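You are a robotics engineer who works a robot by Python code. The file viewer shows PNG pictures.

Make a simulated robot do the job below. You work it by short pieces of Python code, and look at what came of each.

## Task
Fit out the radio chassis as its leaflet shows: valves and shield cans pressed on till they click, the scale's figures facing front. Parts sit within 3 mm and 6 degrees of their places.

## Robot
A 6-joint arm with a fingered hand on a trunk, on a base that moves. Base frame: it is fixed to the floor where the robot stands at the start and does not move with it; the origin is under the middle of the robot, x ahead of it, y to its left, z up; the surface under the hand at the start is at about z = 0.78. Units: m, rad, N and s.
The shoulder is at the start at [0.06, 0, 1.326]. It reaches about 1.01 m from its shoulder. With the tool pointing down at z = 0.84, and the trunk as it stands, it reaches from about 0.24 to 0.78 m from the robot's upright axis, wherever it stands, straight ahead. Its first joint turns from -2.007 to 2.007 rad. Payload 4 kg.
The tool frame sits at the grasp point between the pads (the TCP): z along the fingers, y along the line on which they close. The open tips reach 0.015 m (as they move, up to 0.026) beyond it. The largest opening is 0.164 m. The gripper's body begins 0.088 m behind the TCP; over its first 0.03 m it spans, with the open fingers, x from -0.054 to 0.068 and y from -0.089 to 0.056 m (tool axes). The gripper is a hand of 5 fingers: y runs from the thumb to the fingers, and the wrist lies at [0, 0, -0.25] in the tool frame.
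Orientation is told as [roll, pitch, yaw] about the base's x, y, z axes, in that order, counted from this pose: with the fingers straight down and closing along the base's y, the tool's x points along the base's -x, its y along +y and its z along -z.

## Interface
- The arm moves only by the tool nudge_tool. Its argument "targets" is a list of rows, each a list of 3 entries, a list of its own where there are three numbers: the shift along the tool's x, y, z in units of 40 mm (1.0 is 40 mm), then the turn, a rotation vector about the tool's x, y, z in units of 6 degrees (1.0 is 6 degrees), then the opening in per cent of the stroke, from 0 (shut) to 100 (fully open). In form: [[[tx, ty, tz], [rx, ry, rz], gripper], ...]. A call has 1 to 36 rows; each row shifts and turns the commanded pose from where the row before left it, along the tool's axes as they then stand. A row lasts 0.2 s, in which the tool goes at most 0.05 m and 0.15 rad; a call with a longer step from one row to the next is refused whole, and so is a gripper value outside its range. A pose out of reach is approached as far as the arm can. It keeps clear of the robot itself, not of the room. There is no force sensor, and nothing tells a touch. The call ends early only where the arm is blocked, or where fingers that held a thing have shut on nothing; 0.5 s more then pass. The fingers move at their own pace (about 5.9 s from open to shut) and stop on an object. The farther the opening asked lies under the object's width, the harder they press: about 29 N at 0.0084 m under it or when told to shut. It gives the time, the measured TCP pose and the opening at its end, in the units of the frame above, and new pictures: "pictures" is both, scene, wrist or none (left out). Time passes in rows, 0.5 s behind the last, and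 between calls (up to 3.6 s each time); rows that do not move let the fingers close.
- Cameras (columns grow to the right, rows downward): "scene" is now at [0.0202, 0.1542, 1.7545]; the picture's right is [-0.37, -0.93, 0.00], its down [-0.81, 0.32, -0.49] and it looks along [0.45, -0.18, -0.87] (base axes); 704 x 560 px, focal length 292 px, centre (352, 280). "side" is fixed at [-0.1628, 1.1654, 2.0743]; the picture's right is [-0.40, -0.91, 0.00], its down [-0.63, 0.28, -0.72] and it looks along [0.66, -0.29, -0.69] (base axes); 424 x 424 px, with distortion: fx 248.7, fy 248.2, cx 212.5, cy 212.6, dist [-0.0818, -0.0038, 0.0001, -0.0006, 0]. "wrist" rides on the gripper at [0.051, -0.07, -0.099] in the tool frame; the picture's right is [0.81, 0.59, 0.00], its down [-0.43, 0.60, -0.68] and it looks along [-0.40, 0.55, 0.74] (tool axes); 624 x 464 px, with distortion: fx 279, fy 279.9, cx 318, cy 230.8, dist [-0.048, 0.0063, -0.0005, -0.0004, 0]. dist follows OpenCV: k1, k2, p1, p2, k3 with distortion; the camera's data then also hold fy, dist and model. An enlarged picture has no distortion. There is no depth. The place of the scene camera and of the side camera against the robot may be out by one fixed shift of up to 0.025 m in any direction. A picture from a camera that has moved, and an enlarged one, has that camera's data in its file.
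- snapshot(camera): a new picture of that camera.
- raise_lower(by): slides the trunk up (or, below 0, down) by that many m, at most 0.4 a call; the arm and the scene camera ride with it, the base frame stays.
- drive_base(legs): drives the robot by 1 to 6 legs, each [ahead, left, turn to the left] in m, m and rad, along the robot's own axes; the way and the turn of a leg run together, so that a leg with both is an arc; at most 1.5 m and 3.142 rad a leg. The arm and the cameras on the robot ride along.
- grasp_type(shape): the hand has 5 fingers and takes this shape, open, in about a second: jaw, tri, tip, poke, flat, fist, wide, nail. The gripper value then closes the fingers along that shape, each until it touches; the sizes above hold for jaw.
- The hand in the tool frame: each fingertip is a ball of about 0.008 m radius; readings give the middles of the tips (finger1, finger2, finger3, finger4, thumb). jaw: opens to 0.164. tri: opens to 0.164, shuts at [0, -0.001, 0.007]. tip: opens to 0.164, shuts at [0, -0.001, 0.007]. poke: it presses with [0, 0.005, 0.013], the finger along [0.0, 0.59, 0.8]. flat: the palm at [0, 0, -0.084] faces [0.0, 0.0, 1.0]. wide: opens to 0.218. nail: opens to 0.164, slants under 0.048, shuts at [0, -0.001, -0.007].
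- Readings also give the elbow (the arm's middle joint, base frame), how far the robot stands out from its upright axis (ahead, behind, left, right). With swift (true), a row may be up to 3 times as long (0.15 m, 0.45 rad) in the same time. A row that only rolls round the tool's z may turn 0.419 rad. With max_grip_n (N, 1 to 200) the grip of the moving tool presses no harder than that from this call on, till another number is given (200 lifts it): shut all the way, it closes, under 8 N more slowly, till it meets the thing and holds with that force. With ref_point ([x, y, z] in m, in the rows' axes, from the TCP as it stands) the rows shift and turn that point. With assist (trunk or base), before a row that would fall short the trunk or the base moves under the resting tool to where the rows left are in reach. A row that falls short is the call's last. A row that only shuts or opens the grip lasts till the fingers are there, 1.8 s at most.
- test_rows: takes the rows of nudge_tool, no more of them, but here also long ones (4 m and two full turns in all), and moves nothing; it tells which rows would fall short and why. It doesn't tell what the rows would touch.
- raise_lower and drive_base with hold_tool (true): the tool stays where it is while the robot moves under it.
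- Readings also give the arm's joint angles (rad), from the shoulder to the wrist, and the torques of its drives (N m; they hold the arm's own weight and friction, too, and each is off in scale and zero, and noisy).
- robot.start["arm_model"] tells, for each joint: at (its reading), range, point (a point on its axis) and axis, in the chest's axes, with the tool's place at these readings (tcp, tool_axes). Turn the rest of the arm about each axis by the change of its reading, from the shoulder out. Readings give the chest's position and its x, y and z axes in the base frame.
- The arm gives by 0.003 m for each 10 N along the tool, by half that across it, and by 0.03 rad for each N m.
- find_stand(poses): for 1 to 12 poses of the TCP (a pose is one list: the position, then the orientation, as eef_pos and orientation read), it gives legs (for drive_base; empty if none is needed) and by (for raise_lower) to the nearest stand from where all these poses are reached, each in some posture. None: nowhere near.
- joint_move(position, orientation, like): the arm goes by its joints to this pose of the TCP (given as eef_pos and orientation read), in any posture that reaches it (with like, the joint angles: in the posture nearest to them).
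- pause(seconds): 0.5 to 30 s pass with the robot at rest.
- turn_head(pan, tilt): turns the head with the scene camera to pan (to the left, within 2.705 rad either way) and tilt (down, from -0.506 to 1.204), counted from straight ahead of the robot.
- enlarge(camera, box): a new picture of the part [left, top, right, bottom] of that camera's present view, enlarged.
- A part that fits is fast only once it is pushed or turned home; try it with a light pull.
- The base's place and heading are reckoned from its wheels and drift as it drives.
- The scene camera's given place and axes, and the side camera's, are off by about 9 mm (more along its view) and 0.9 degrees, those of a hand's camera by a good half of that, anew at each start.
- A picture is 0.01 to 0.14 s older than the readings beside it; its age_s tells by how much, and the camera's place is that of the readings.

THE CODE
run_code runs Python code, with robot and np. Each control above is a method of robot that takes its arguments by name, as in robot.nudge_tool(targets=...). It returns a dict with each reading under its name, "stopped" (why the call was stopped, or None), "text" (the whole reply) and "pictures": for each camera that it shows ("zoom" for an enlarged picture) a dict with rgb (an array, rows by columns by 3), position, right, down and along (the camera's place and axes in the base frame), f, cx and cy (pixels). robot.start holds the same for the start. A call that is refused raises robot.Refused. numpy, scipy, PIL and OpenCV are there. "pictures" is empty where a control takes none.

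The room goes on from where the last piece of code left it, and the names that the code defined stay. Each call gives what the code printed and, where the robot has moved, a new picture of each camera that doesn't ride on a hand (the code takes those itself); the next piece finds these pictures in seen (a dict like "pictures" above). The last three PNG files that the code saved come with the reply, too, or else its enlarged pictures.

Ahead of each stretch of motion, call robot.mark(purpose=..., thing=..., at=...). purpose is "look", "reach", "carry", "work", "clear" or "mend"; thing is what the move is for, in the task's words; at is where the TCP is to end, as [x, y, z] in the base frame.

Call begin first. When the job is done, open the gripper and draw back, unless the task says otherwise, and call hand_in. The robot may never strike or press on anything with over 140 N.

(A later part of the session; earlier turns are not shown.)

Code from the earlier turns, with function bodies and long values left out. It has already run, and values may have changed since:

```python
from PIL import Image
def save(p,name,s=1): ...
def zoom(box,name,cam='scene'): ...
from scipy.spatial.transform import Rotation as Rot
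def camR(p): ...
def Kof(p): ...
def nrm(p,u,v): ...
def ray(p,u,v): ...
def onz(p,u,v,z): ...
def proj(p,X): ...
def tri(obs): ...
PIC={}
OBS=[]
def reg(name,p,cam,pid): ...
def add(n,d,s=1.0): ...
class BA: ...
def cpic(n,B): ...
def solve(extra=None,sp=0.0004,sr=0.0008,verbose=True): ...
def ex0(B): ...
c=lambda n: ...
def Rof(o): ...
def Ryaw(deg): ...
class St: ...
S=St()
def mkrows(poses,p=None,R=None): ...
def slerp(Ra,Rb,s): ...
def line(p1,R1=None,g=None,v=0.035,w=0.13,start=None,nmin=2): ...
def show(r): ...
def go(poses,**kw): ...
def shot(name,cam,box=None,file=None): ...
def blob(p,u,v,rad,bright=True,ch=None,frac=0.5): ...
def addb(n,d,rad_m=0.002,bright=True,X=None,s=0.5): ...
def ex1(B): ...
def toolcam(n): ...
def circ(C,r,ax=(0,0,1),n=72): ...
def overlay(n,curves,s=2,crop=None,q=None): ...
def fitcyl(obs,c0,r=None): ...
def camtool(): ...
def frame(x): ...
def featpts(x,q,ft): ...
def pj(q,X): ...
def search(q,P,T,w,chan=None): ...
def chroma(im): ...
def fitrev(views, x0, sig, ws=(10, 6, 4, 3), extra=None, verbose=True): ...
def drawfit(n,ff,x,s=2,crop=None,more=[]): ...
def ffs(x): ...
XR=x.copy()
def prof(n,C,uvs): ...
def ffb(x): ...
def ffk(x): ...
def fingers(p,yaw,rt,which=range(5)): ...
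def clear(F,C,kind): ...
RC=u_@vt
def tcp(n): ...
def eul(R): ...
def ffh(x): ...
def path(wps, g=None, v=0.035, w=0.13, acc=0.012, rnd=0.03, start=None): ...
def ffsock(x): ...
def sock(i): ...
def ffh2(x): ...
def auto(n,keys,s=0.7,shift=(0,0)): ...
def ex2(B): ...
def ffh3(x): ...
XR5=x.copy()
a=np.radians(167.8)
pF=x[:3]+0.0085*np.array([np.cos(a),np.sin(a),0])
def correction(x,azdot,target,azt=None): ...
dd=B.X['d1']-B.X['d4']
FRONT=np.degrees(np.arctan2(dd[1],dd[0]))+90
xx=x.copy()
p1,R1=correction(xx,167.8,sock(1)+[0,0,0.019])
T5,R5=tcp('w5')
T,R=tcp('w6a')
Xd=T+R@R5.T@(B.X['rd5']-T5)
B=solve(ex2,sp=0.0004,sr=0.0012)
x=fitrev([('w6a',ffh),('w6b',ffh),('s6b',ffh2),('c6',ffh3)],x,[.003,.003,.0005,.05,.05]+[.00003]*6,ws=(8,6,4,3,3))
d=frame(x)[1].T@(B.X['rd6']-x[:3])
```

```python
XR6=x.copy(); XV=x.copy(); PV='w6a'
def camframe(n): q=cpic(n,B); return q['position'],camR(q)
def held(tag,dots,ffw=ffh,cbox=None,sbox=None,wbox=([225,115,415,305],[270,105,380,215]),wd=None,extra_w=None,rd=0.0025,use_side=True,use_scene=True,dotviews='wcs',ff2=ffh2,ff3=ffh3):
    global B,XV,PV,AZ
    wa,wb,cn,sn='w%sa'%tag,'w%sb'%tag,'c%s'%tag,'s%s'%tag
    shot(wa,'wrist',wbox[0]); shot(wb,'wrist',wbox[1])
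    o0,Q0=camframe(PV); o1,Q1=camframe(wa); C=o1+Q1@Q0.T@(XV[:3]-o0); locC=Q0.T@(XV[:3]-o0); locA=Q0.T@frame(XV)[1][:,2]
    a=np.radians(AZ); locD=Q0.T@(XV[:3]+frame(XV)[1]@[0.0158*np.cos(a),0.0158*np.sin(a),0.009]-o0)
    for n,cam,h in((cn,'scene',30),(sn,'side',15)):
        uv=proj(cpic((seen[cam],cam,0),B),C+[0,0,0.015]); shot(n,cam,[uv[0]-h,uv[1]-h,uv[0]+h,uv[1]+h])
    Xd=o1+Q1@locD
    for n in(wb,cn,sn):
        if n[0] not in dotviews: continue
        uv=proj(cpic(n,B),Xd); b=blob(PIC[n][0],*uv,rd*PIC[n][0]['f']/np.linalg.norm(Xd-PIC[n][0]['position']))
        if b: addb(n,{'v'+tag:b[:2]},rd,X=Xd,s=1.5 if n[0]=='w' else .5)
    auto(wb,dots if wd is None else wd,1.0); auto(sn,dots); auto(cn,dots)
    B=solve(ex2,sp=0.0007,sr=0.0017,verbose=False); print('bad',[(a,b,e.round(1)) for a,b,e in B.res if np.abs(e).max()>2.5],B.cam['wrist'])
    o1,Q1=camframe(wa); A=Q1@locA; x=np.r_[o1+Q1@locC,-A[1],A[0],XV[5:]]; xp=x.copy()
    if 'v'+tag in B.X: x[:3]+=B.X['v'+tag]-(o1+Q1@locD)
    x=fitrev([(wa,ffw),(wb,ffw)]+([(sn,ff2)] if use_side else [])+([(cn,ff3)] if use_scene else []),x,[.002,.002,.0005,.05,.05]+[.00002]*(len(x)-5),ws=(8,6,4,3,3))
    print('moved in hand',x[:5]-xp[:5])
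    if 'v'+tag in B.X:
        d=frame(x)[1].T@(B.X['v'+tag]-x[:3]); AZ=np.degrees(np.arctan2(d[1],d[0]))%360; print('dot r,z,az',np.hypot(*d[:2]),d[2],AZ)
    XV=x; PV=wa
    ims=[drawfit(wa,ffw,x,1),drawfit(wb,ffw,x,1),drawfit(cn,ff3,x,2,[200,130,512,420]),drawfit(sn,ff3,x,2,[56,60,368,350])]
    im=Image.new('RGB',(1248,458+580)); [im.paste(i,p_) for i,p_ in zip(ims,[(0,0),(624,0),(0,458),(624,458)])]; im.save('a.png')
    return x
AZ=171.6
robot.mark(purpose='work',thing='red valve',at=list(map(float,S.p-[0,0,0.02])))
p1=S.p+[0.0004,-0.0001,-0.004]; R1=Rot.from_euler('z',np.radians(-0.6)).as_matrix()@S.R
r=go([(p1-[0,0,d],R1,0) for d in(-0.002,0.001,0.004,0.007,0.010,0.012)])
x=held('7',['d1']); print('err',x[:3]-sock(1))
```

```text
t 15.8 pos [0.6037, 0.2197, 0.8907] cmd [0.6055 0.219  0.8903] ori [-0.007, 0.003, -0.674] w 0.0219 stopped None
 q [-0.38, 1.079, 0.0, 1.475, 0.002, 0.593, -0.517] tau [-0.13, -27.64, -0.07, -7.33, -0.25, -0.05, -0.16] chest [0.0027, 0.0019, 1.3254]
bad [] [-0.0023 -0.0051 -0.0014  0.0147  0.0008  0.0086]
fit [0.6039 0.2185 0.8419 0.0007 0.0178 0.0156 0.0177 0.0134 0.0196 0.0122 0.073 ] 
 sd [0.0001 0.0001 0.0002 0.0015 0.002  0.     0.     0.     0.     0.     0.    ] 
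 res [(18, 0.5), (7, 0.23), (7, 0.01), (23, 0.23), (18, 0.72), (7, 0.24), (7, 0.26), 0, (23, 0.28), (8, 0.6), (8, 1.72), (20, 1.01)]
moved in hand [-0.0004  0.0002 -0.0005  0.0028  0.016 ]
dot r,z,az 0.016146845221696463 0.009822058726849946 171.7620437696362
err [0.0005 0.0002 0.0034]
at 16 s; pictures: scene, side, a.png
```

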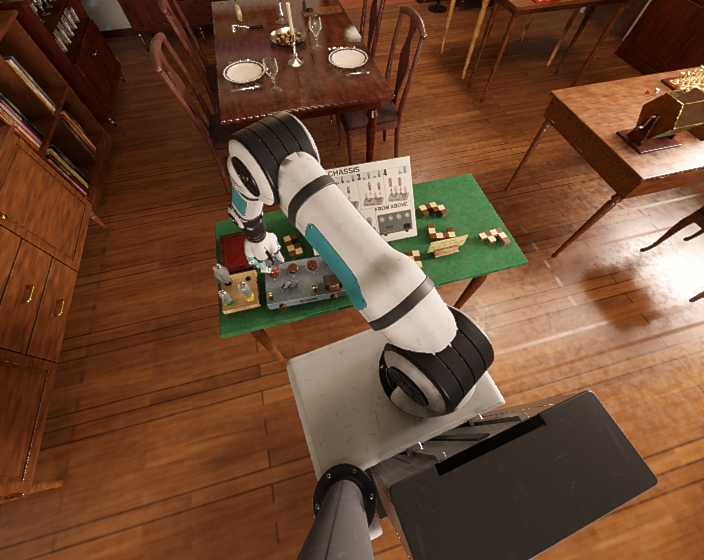

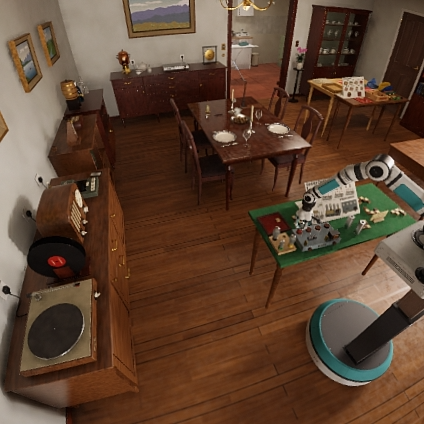

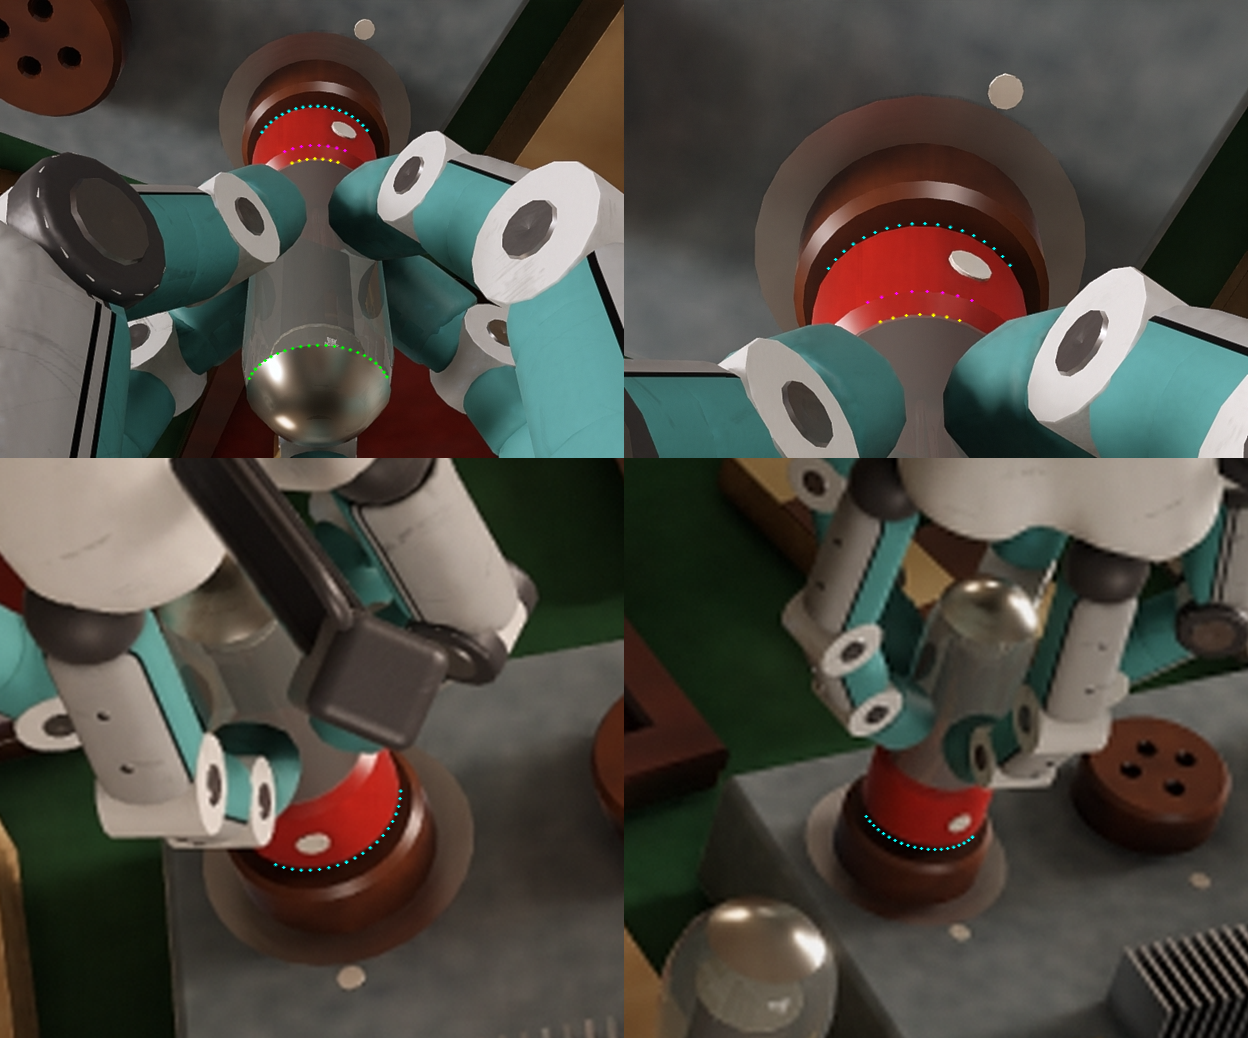

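```python
p1=S.p+[-0.0003,0,0]
r=go([(p1-[0,0,d],S.R,0) for d in(0.002,0.004,0.006,0.008,0.009)])
print(r['fingertips'])
x=held('8',['d1']); print('err',x[:3]-sock(1),B.X['v8']-B.X['v7'],tcp('w8a')[0])
```

```text
t 17.0 pos [0.6052, 0.22, 0.8907] cmd [0.6052 0.219  0.8813] ori [-0.006, 0.002, -0.676] w 0.022 stopped None
 q [-0.382, 1.087, 0.0, 1.468, 0.0, 0.592, -0.513] tau [-0.04, -17.45, -0.09, -3.99, -0.36, -0.78, -0.12] chest [0.0021, 0.0023, 1.3262]
[[0.0172, -0.0069, 0.0063], [0.0099, 0.0133, 0.0055], [-0.0099, 0.0136, 0.0051], [-0.0151, -0.0046, 0.0066], [0.0, -0.0179, 0.0064]]
bad [] [-0.0024 -0.0052 -0.0019  0.0145  0.0005  0.0082]
fit [ 0.6036  0.2184  0.8405 -0.0059  0.0169  0.0156  0.0177  0.0134  0.0196  0.0123  0.073 ] 
 sd [0.0001 0.0001 0.0002 0.0016 0.002  0.     0.     0.     0.     0.     0.    ] 
 res [(18, 0.5), (7, 0.24), (7, 0.01), (23, 0.26), (18, 0.74), (8, 0.38), (7, 0.25), 0, (23, 0.28), (8, 1.11), (8, 2.23), (20, 1.01)]
moved in hand [ 0.0002 -0.0002 -0.     -0.0075  0.0017]
dot r,z,az 0.016194414651860962 0.009844413670970168 171.94984054196726
err [0.0003 0.0004 0.0015] [-0.0002  0.0003 -0.0018] [0.6062 0.2189 0.8897]
at 17 s; pictures: scene, side, a.png
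```

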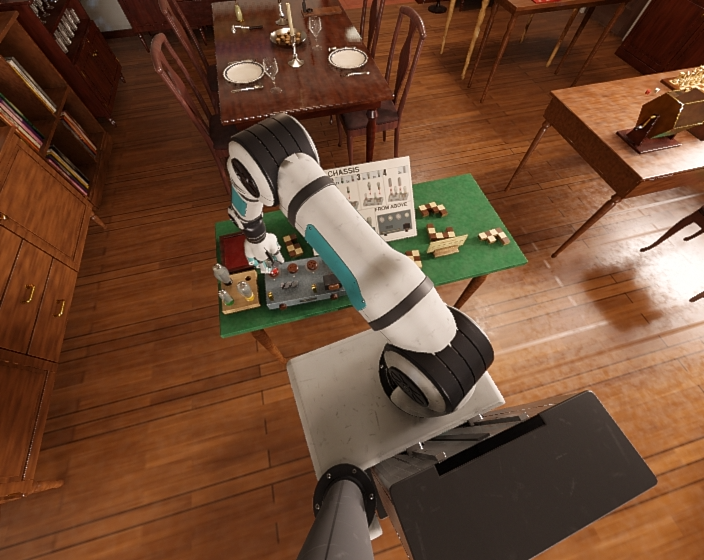

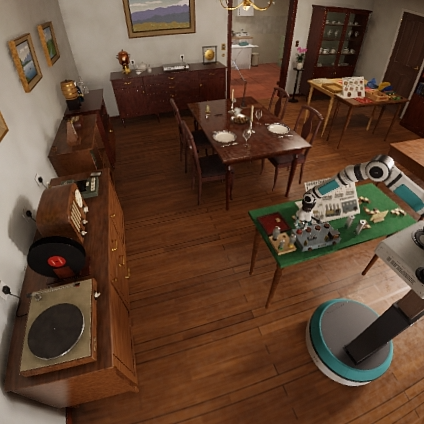

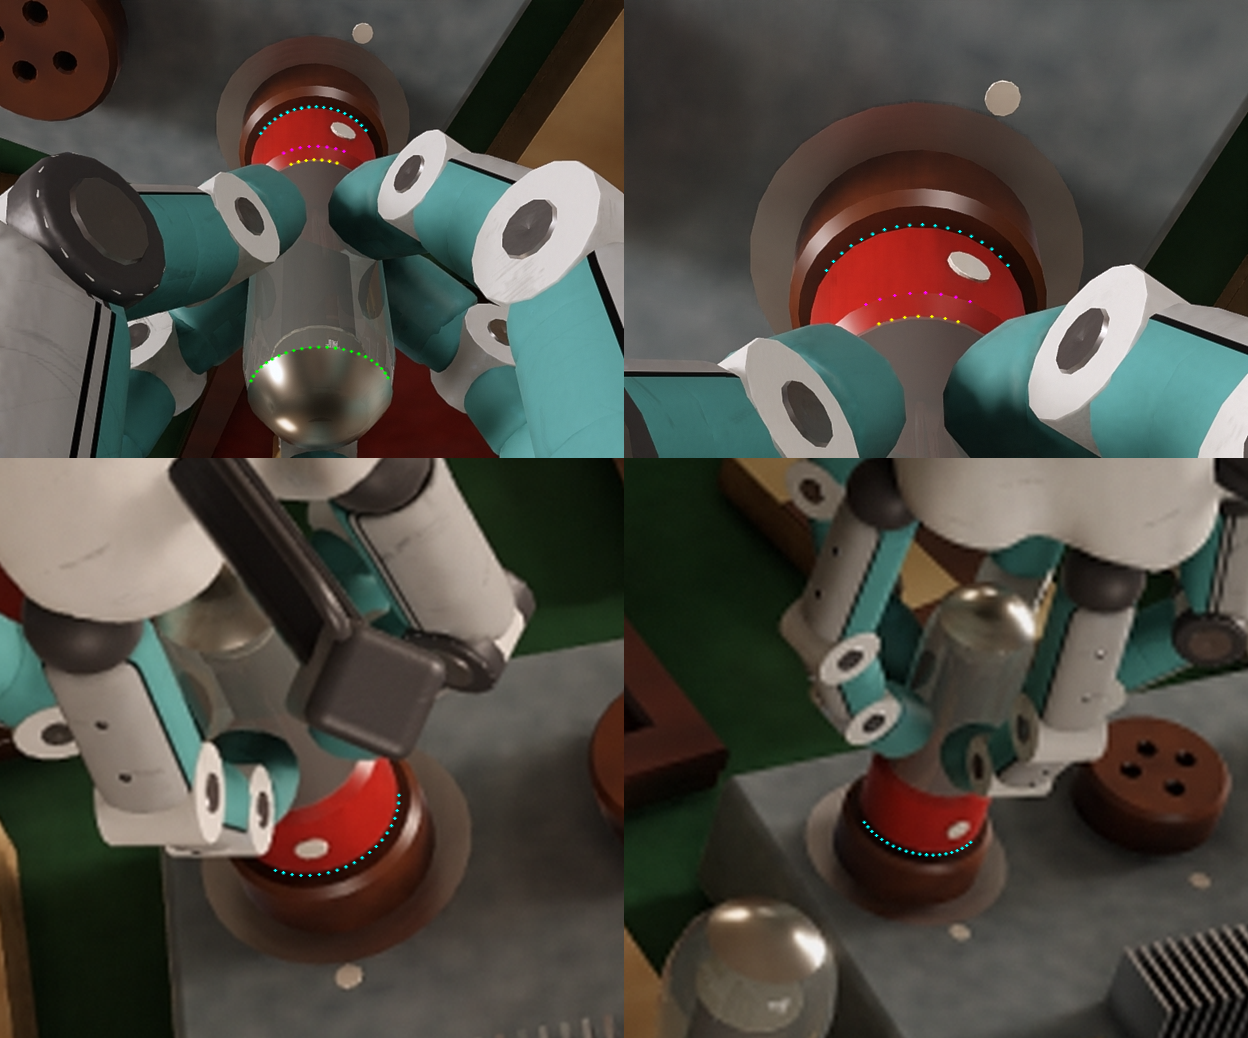

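```python
p1=S.p.copy()
r=go([(p1-[0,0,d],S.R,0) for d in(0.002,0.004,0.005)])
x=held('9',['d1']); print('err',x[:3]-sock(1),B.X['v9']-B.X['v8'],tcp('w9a')[0]); print(B.X['v9']-sock(1),B.X['rdot']-B.X['blkKR'],sock(1)-B.X['d1'])
```

```text
t 17.7 pos [0.6051, 0.22, 0.8903] cmd [0.6052 0.219  0.8763] ori [-0.004, 0.0, -0.673] w 0.0226 stopped None
 q [-0.382, 1.091, 0.0, 1.464, -0.002, 0.592, -0.513] tau [-0.22, -13.49, -0.37, -2.63, -0.13, -1.22, -0.21] chest [-0.0007, 0.0009, 1.3258]
bad [] [-0.0024 -0.0052 -0.0022  0.0144  0.0003  0.0079]
fit [ 0.6035  0.2181  0.8408 -0.0071  0.0157  0.0156  0.0177  0.0134  0.0196  0.0123  0.073 ] 
 sd [0.0001 0.0001 0.0002 0.0015 0.002  0.     0.     0.     0.     0.     0.    ] 
 res [(18, 0.5), (7, 0.25), (7, 0.01), (23, 0.24), (18, 0.74), (7, 0.49), (7, 0.23), 0, (23, 0.25), (8, 1.13), (8, 2.12), (20, 1.0)]
moved in hand [-0.      0.      0.0004 -0.0009  0.0007]
dot r,z,az 0.01614089291212919 0.009752348830705465 171.87726338578642
err [0.0003 0.0004 0.0016] [ 0.  0. -0.] [0.606  0.2188 0.8893]
[-0.0156  0.0028  0.0116] [-0.0401  0.0227  0.0106] [ 0.0287 -0.005   0.0145]
at 18 s; pictures: scene, side, a.png
```

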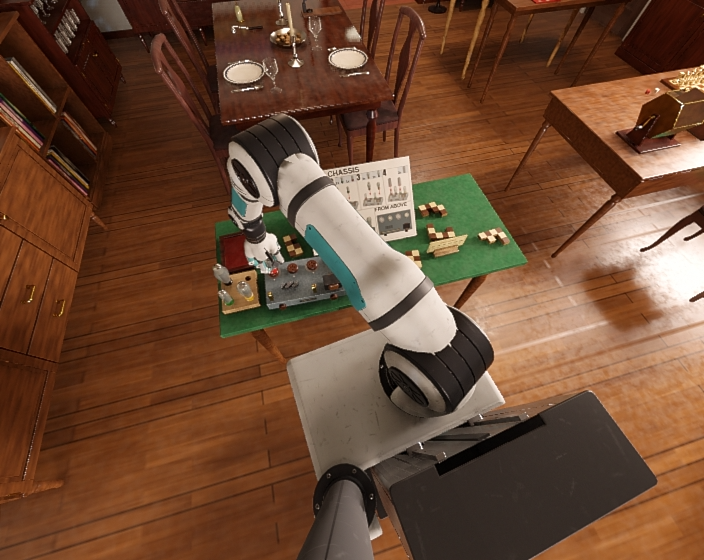

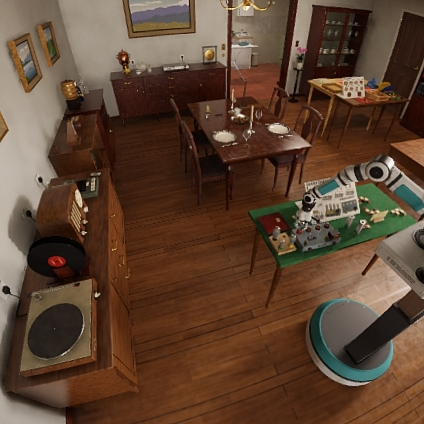

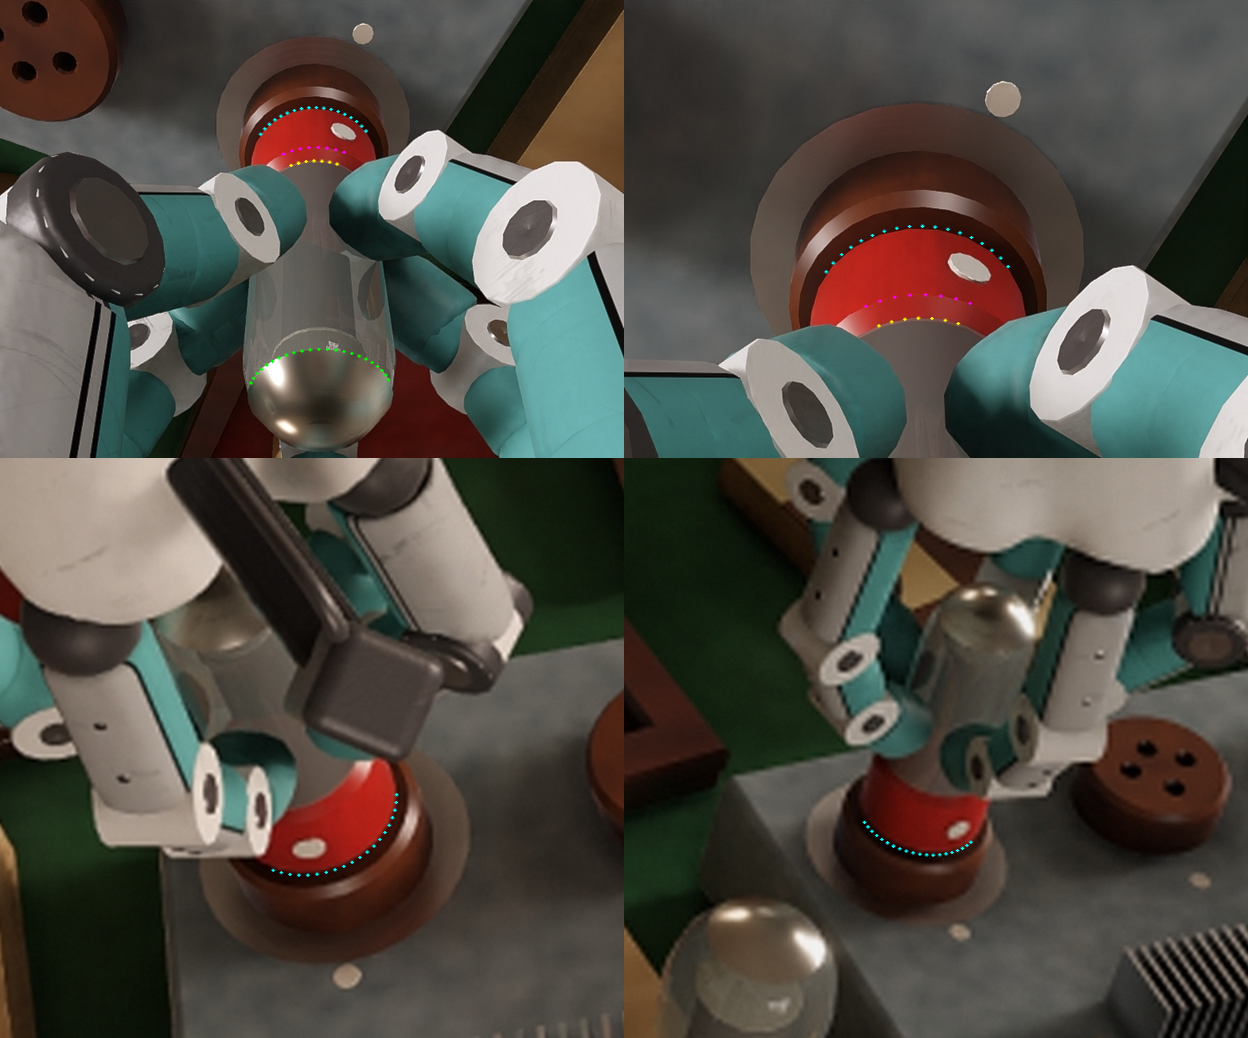

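```python
p1=S.p.copy()
r=go([(np.r_[p1[:2],z],S.R,0) for z in(0.881,0.886,0.889,0.8908)])
x=held('10',['d1']); print('err',x[:3]-sock(1),B.X['v10']-B.X['v9'],tcp('w10a')[0])
```

```text
t 18.7 pos [0.6043, 0.2191, 0.8903] cmd [0.6052 0.219  0.8908] ori [-0.008, 0.005, -0.673] w 0.0223 stopped None
 q [-0.38, 1.079, 0.0, 1.477, 0.002, 0.592, -0.517] tau [1.62, -30.18, -0.55, -7.2, -0.41, 0.22, -0.22] chest [0.0031, 0.0029, 1.3247]
bad [] [-0.0024 -0.0052 -0.002   0.0144  0.0002  0.0079]
fit [ 0.6037  0.2183  0.8406 -0.0078  0.0204  0.0156  0.0177  0.0134  0.0196  0.0123  0.073 ] 
 sd [0.0001 0.0001 0.0002 0.0017 0.0021 0.     0.     0.     0.     0.     0.    ] 
 res [(18, 0.48), (8, 0.25), (7, 0.01), (22, 0.27), (18, 0.91), (7, 0.49), (7, 0.26), 0, (23, 0.23), (8, 1.39), (8, 2.14), (20, 0.74)]
moved in hand [ 0.0006  0.0004 -0.0016  0.0003 -0.0011]
dot r,z,az 0.016189468496723505 0.009854301586503304 171.8155370471486
err [0.0003 0.0004 0.0015] [ 0.     -0.      0.0001] [0.6047 0.2194 0.8907]
at 19 s; pictures: scene, side, a.png
```

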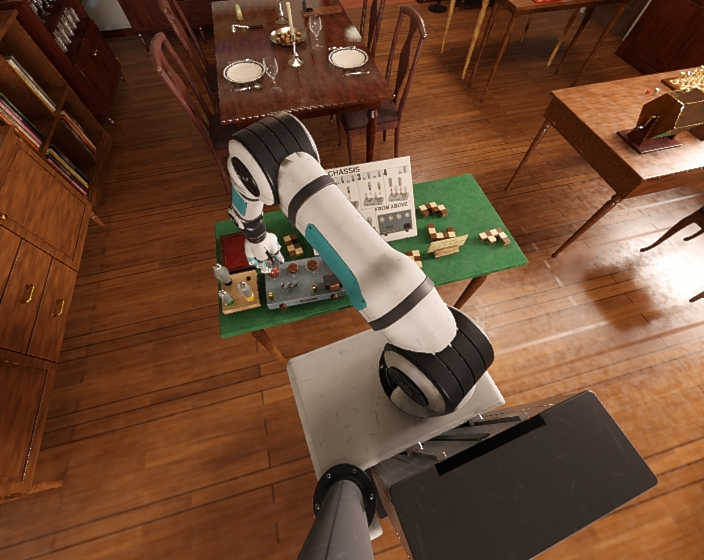

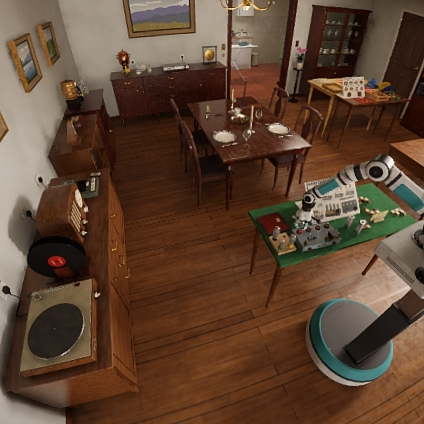

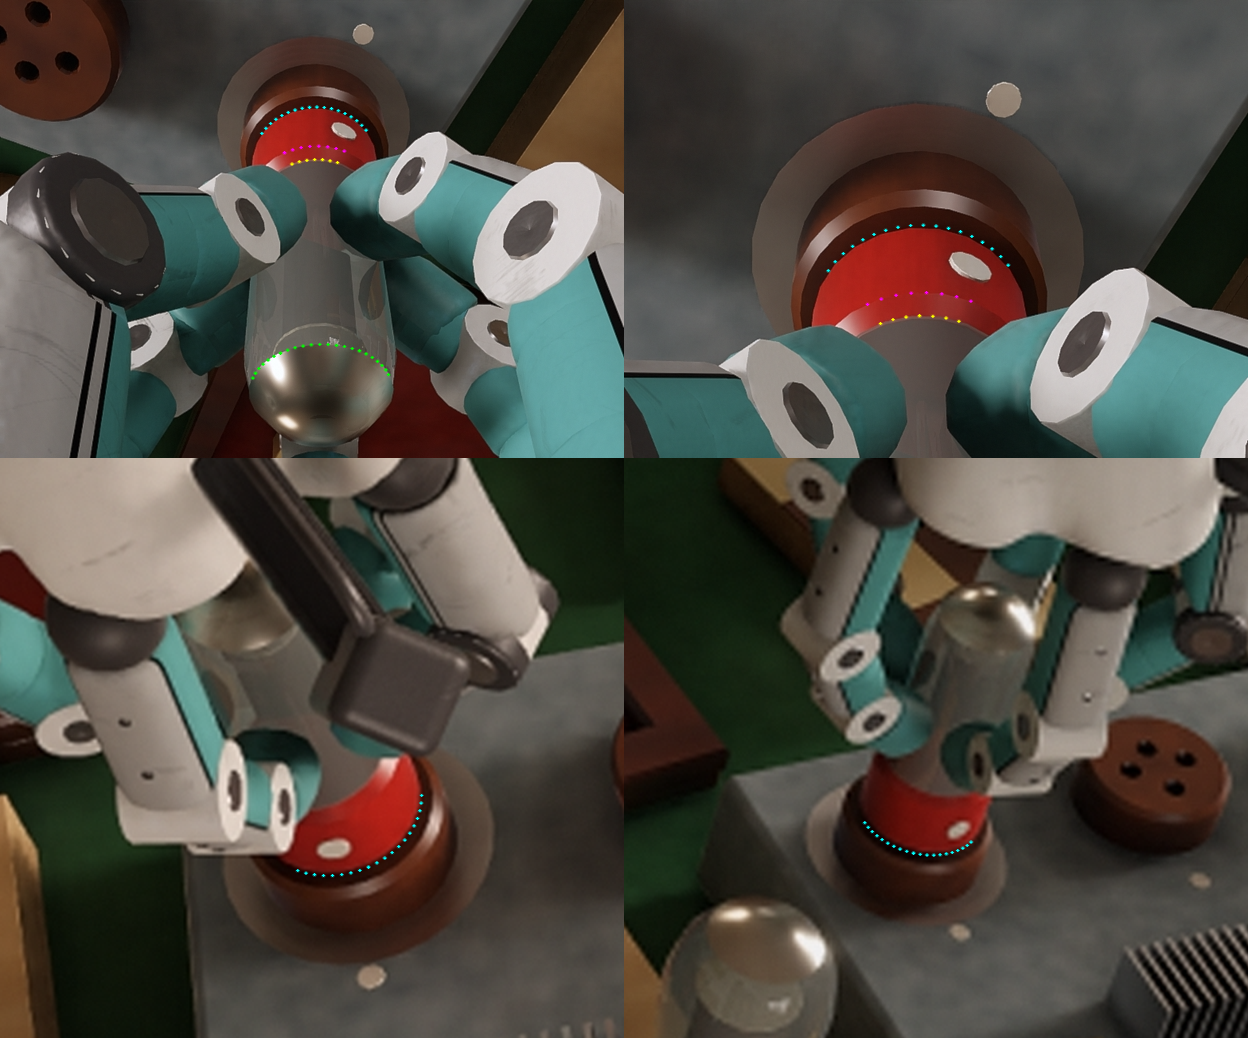

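```python
OBS[:]=[o for o in OBS if PIC[o[0]][2] not in (7,8,9,10)]
def ex2(B): return ex1(B)+list((B.cam['wrist'][:3]-np.array([-0.0023,-0.0052,-0.002]))/np.array([.0005,.0012,.003]))
B=solve(ex2,sp=0.0007,sr=0.0017)
XR=fitrev([('w2a',ffs),('w1b',ffs),('zv',ffs),('w3a',ffh)],np.r_[B.X['rdot']+[0.0139,0.0074,-0.009],0,0,XR[5:]],[.01,.01,.01,.001,.001]+[.003]*6,ws=(5,4,3,3))
def ffo(x):
    rb,zb,rg,zg=x[5:9]
    return [('c',rb,0,-55,55,'chroma'),('c',rg,zg,-70,70,'chroma'),('l',rb,0.003,rb,0.016,1,'chroma'),('l',rb,0.003,rb,0.016,-1,'chroma')]
def ffg(x): return ffo(x)+[('c',x[9],x[10],-70,70)]
def fromdot(k,az): a=np.radians(az); return B.X[k]-[0.0158*np.cos(a),0.0158*np.sin(a),0.0093]
XG=fitrev([('zv',ffg),('s0b',ffg)],np.r_[fromdot('gdot',124),0,0,XR[5:]],[.01,.01,.0005,.001,.001]+[.00002]*6,ws=(4,3,3))
XY=fitrev([('zv',ffo),('w0c',ffo)],np.r_[fromdot('ydot',152),0,0,XR[5:]],[.01,.01,.0005,.001,.001]+[.00002]*6,ws=(4,3,3))
XK=np.r_[fromdot('kdot',243.4),0,0,XR[5:]]
for nm,X_,k in (('r',XR,'rdot'),('y',XY,'ydot'),('k',XK,'kdot'),('g',XG,'gdot')):
    d=B.X[k]-X_[:3]; print(nm,X_[:3],np.hypot(*d[:2]),d[2],np.degrees(np.arctan2(d[1],d[0]))%360)
for z in (0.853,0.858):
    for yaw in (-42,-39,-36,-33,-30):
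        print(z,yaw,[[round(float(clear(fingers([*XG[:2],z],yaw,rt),C,k)),4) for C,k in((XK,'k'),(XY,'y'))] for rt in(0.028,0.018)])
for pid,(p_,R_) in S.cmd.items():
    ns=[n for n in PIC if PIC[n][1]=='wrist' and PIC[n][2]==pid]
    if pid in B.pose: print(pid,tcp(ns[0])[0]-p_,np.array(S.log[pid]['eef_pos'])-p_,B.pose[pid][:3])
```

```text
rms 0.3245823530450179 bad []
wrist [-0.0023 -0.0049 -0.0024  0.0144  0.0009  0.0085] [0.0005 0.0011 0.0016 0.002  0.0021 0.0028]
scene [ 0.0077  0.0185  0.0087 -0.0046  0.0006 -0.0068] [0.0036 0.0035 0.0024 0.0035 0.0033 0.0015]
side [ 0.0078  0.0076  0.0168 -0.0082 -0.0129  0.0044] [0.006  0.0064 0.0062 0.0039 0.0041 0.0016]
pose 0 [-0.0002 -0.0002 -0.     -0.0003  0.0005  0.0002]
pose 1 [ 0.0003 -0.     -0.0001 -0.0001 -0.0006 -0.0003]
pose 2 [-0.0001  0.0001 -0.0003  0.0001  0.0002  0.0001]
pose 3 [-0.      0.0001  0.0001  0.      0.0003  0.0005]
pose 4 [ 0.0002 -0.0001  0.0001 -0.0001 -0.0002 -0.0001]
pose 5 [ 0.0003 -0.0006  0.0002 -0.0004 -0.0001 -0.0009]
pose 6 [-0.0005  0.0008  0.      0.0006  0.0004  0.0002]
fit [ 0.6289  0.3128  0.8042 -0.0007  0.0003  0.0154  0.0172  0.0135  0.0196  0.0122  0.0727] 
 sd [0.     0.0001 0.0001 0.0012 0.0008 0.     0.0001 0.0001 0.0002 0.0001 0.0002] 
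 res [(18, 0.25), (20, 0.26), (3, 0.54), (3, 0.22), (23, 0.3), (23, 0.2), (8, 0.48), (8, 1.14), (18, 0.24), (20, 0.24), (3, 0.23), (3, 0.0), (23, 0.24), (23, 0.73), (8, 0.23), (8, 0.99), (18, 0.25), (20, 0.25), (3, 0.5), (3, 0.27), (23, 0.5), (23, 0.74), (8, 0.75), (8, 0.47), (18, 0.24), (8, 0.25), (7, 0.24), (22, 0.28)]
fit [ 0.5572  0.3919  0.8041 -0.0004  0.0018  0.0154  0.0172  0.0135  0.0196  0.0122  0.0727] 
 sd [0.0001 0.0001 0.0002 0.0011 0.0021 0.     0.     0.     0.     0.     0.    ] 
 res [(18, 0.23), (23, 0.25), (8, 0.78), (8, 0.9), (23, 0.23), (18, 0.13), (23, 0.25), (8, 0.52), (8, 1.23), (23, 0.24)]
fit [ 0.549   0.3219  0.8038 -0.0003  0.0001  0.0154  0.0172  0.0135  0.0196  0.0122  0.0727] 
 sd [0.0001 0.0002 0.0001 0.0011 0.001  0.     0.     0.     0.     0.     0.    ] 
 res [(18, 0.59), (23, 0.7), (8, 1.43), (8, 0.67), (18, 0.72), (23, 0.28), (8, 0.13), (8, 1.35)]
r [0.6289 0.3128 0.8042] 0.015759640346598214 0.008774511850457412 208.48656338414065
y [0.549  0.3219 0.8038] 0.01571096179595203 0.009096966318159816 151.9715415061714
k [0.6369 0.3826 0.8037] 0.01580000000000002 0.009299999999999975 243.40000000000003
g [0.5572 0.3919 0.8041] 0.015654080413416416 0.008852888304762385 124.18630408335929
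0.853 -42 [[0.0023, 0.0107], [0.0052, 0.0113]]
0.853 -39 [[0.0043, 0.0079], [0.0069, 0.0087]]
0.853 -36 [[0.0065, 0.0052], [0.0088, 0.0061]]
0.853 -33 [[0.0088, 0.0025], [0.0108, 0.0037]]
0.853 -30 [[0.0112, -0.0001], [0.0129, 0.0013]]
0.858 -42 [[0.0041, 0.0112], [0.0071, 0.0121]]
0.858 -39 [[0.0059, 0.0085], [0.009, 0.0096]]
0.858 -36 [[0.0079, 0.006], [0.0107, 0.0073]]
0.858 -33 [[0.0101, 0.0034], [0.0125, 0.005]]
0.858 -30 [[0.0123, 0.001], [0.0145, 0.0028]]
0 [ 0.0013 -0.0004  0.0003] [0. 0. 0.] [-0.0002 -0.0002 -0.    ]
1 [-0.0016 -0.0001  0.001 ] [-0.0024  0.0008  0.0022] [ 0.0003 -0.     -0.0001]
2 [-0.0016  0.0002  0.0004] [-0.0032  0.0013  0.0003] [-0.0001  0.0001 -0.0003]
3 [-0.0005 -0.0005 -0.0006] [-0.002   0.0001  0.0003] [-0.      0.0001  0.0001]
4 [-0.0007  0.     -0.0008] [-0.0009  0.0017  0.0011] [ 0.0002 -0.0001  0.0001]
5 [-0.0009  0.0005 -0.0005] [-0.0013 -0.0007 -0.0003] [ 0.0003 -0.0006  0.0002]
6 [-0.0005 -0.0009  0.0007] [-0.0023  0.0007  0.0007] [-0.0005  0.0008  0.    ]
at 19 s; pictures: none, as the robot has not moved
```

```python
OFF=np.array([0.0011,0,0])
robot.mark(purpose='clear',thing='red valve',at=[float(S.p[0]),float(S.p[1]),0.955])
pn=np.r_[S.p[:2],0.889]
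r=go([(pn,S.R,0),(pn,S.R,24)])
tgt=np.r_[XG[:2],0.857]
robot.mark(purpose='reach',thing='green valve',at=list(map(float,tgt)))
ps=path([(np.r_[S.p[:2],0.962],None),(np.r_[tgt[:2],0.955]+OFF,Ryaw(-37)),(tgt+OFF,None)],acc=0.008,rnd=0.03)
XR1=sock(1)+[0,0,0.002]
print(len(ps),[min(clear(fingers(p_-OFF,np.degrees(eul(R_)[2]),0.028),C,k) for p_,R_,g_ in ps) for C,k in((XK,'k'),(XY,'y'),(XR1,'s'),(XG,'s'))])
assert r['grip_width']>0.036
r=go(ps)
p=shot('g1','wrist',file='b.png'); p=shot('g1a','wrist',[225,115,415,305]); print(tcp('g1')[0])
x=fitrev([('g1a',ffh)],XG,[.003,.003,.0003,.002,.002]+[.00002]*6)
drawfit('g1a',ffh,x,1).save('a.png')
p=shot('s12','side',[262,205,316,259],'c.png')
```

```text
t 20.3 pos [0.603, 0.2186, 0.8904] cmd [0.6052 0.219  0.889 ] ori [-0.006, 0.001, -0.674] w 0.0402 stopped None
 q [-0.382, 1.079, 0.0, 1.478, 0.0, 0.588, -0.515] tau [-0.44, -27.18, -0.25, -6.03, -0.11, 0.26, -0.15] chest [0.0019, 0.0018, 1.3262]
14 [np.float64(0.006877116437863966), np.float64(0.006649619667842048), np.float64(0.0035827729107875995), np.float64(0.005001852708204132)]
t 23.6 pos [0.5566, 0.3911, 0.8587] cmd [0.5583 0.3919 0.857 ] ori [-0.004, -0.002, -0.649] w 0.0403 stopped None
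 q [-0.667, 1.243, 0.0, 1.222, -0.002, 0.677, -0.253] tau [-0.19, -28.14, -0.22, -7.06, -0.1, 0.32, -0.22] chest [0.003, 0.0044, 1.3252]
[0.5584 0.3913 0.8586]
fit [ 0.5583  0.3917  0.8042 -0.002   0.0017  0.0154  0.0172  0.0135  0.0196  0.0122  0.0727] 
 sd [0.0001 0.0001 0.0002 0.0018 0.0015 0.     0.     0.     0.     0.     0.    ] 
 res [(18, 0.12), (8, 0.01), (7, 0.25), (23, 0.23)]
at 24 s; pictures: scene, side, b.png, a.png, c.png
```

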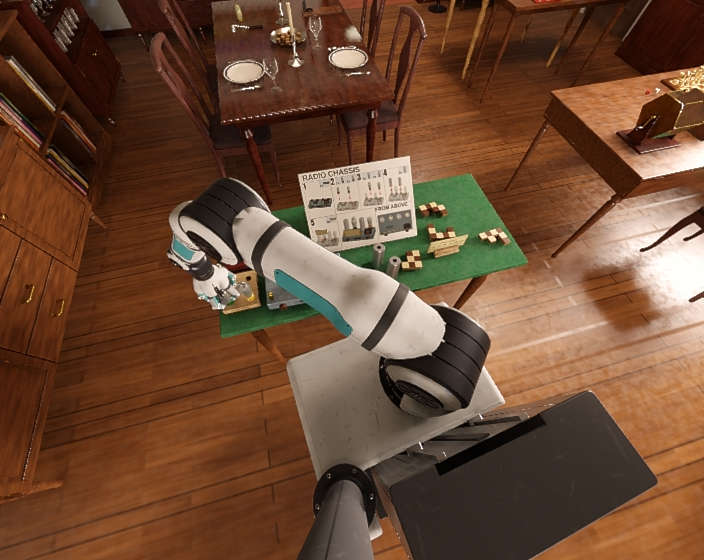

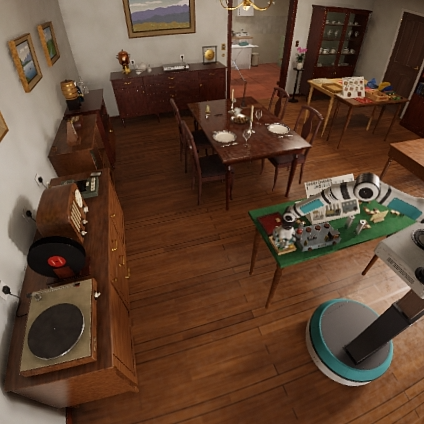

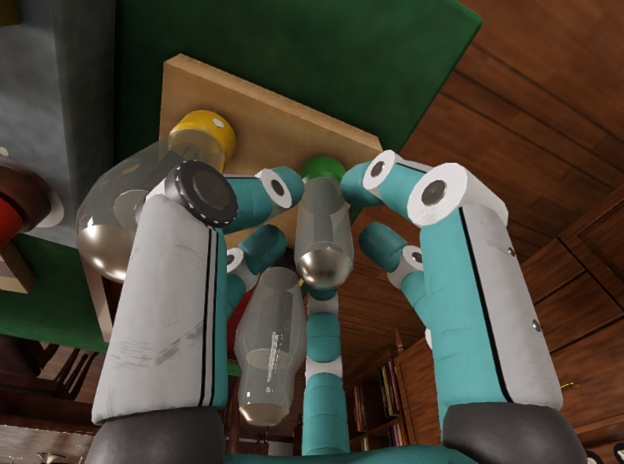

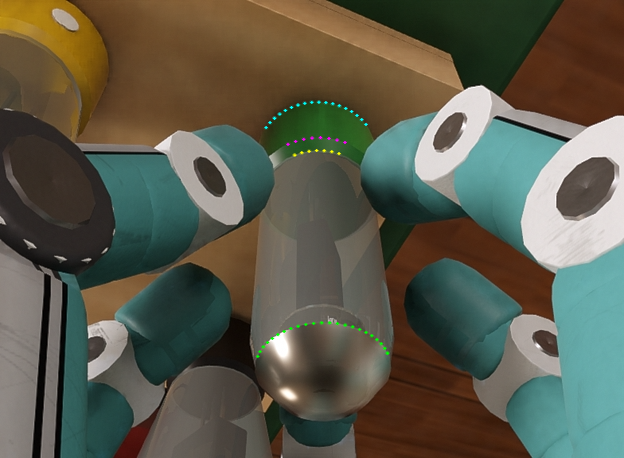

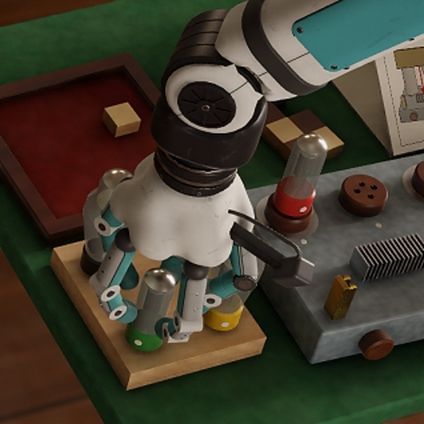

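```python
p=shot('g1y','wrist',[150,45,270,175]); 
r=go([(S.p,S.R,0),(S.p,S.R,0)])
assert 0.018<r['grip_width']<0.028
tg=sock(3)+[0,0,0.073]
robot.mark(purpose='carry',thing='green valve',at=list(map(float,sock(3)+[0,0,0.053])))
ps=path([(np.r_[S.p[:2],0.93],None),(np.r_[S.p[:2],1.005],Ryaw(-30)),(np.r_[tg[:2],1.0]+OFF,Ryaw(10)),(tg+OFF,None)],acc=0.008,rnd=0.04)
def hang(p_,L,r):
    return np.array([[p_[0],p_[1],p_[2]-d,r] for d in np.linspace(0,L-r,5)])
print(len(ps),[round(float(min(clear(np.r_[fingers(p_-OFF,np.degrees(eul(R_)[2]),0.018),hang(p_,0.07,0.016)],C,k) for p_,R_,g_ in ps)),4) for C,k in((XK,'k'),(XY,'y'),(XR1,'s'))])
r=go(ps)
shot('g2','wrist'); T,R=tcp('g2'); XV=np.r_[T-[0,0,0.0525],0,0,XR[5:]]; PV='g2'; AZ=170.6
x=held('14',['d3'],wd=[],dotviews='cs'); print('err',x[:3]-sock(3)); save(PIC['g2'][0],'b.png')
```

```text
t 25.3 pos [0.5569, 0.3913, 0.8585] cmd [0.5583 0.3919 0.857 ] ori [-0.004, -0.002, -0.649] w 0.0203 stopped None
 q [-0.667, 1.244, 0.0, 1.22, -0.002, 0.677, -0.253] tau [-0.56, -29.43, -0.43, -6.58, -0.13, 0.29, -0.12] chest [0.003, 0.0044, 1.3252]
20 [0.011, 0.0088, 0.0244]
t 29.7 pos [0.5799, 0.0811, 0.9154] cmd [0.5813 0.0797 0.9124] ori [-0.002, 0.004, 0.175] w 0.0199 stopped None
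 q [-0.152, 0.922, 0.0, 1.747, 0.0, 0.476, -1.593] tau [-0.56, -25.15, -0.56, -5.17, -0.14, 0.12, -0.12] chest [0.0029, 0.0014, 1.3257]
bad [] [-0.0023 -0.0049 -0.0024  0.0144  0.001   0.0085]
fit [ 0.5806  0.0791  0.8603 -0.0343  0.0045  0.0154  0.0172  0.0133  0.0196  0.0122  0.0727] 
 sd [0.0001 0.0001 0.0002 0.002  0.0018 0.     0.     0.0001 0.     0.     0.    ] 
 res [(18, 0.36), (8, 0.36), (7, 0.27), (23, 0.27), (18, 0.49), (8, 0.34), (7, 0.31), 0, (23, 1.19), (8, 1.18), (8, 2.56), (20, 1.53)]
moved in hand [ 0.0002 -0.0008 -0.0035 -0.0343  0.0045]
dot r,z,az 0.01675489972038724 0.009161167306408835 170.17138058910356
err [ 0.0004 -0.0007  0.0209]
at 30 s; pictures: scene, side, a.png, b.png
```

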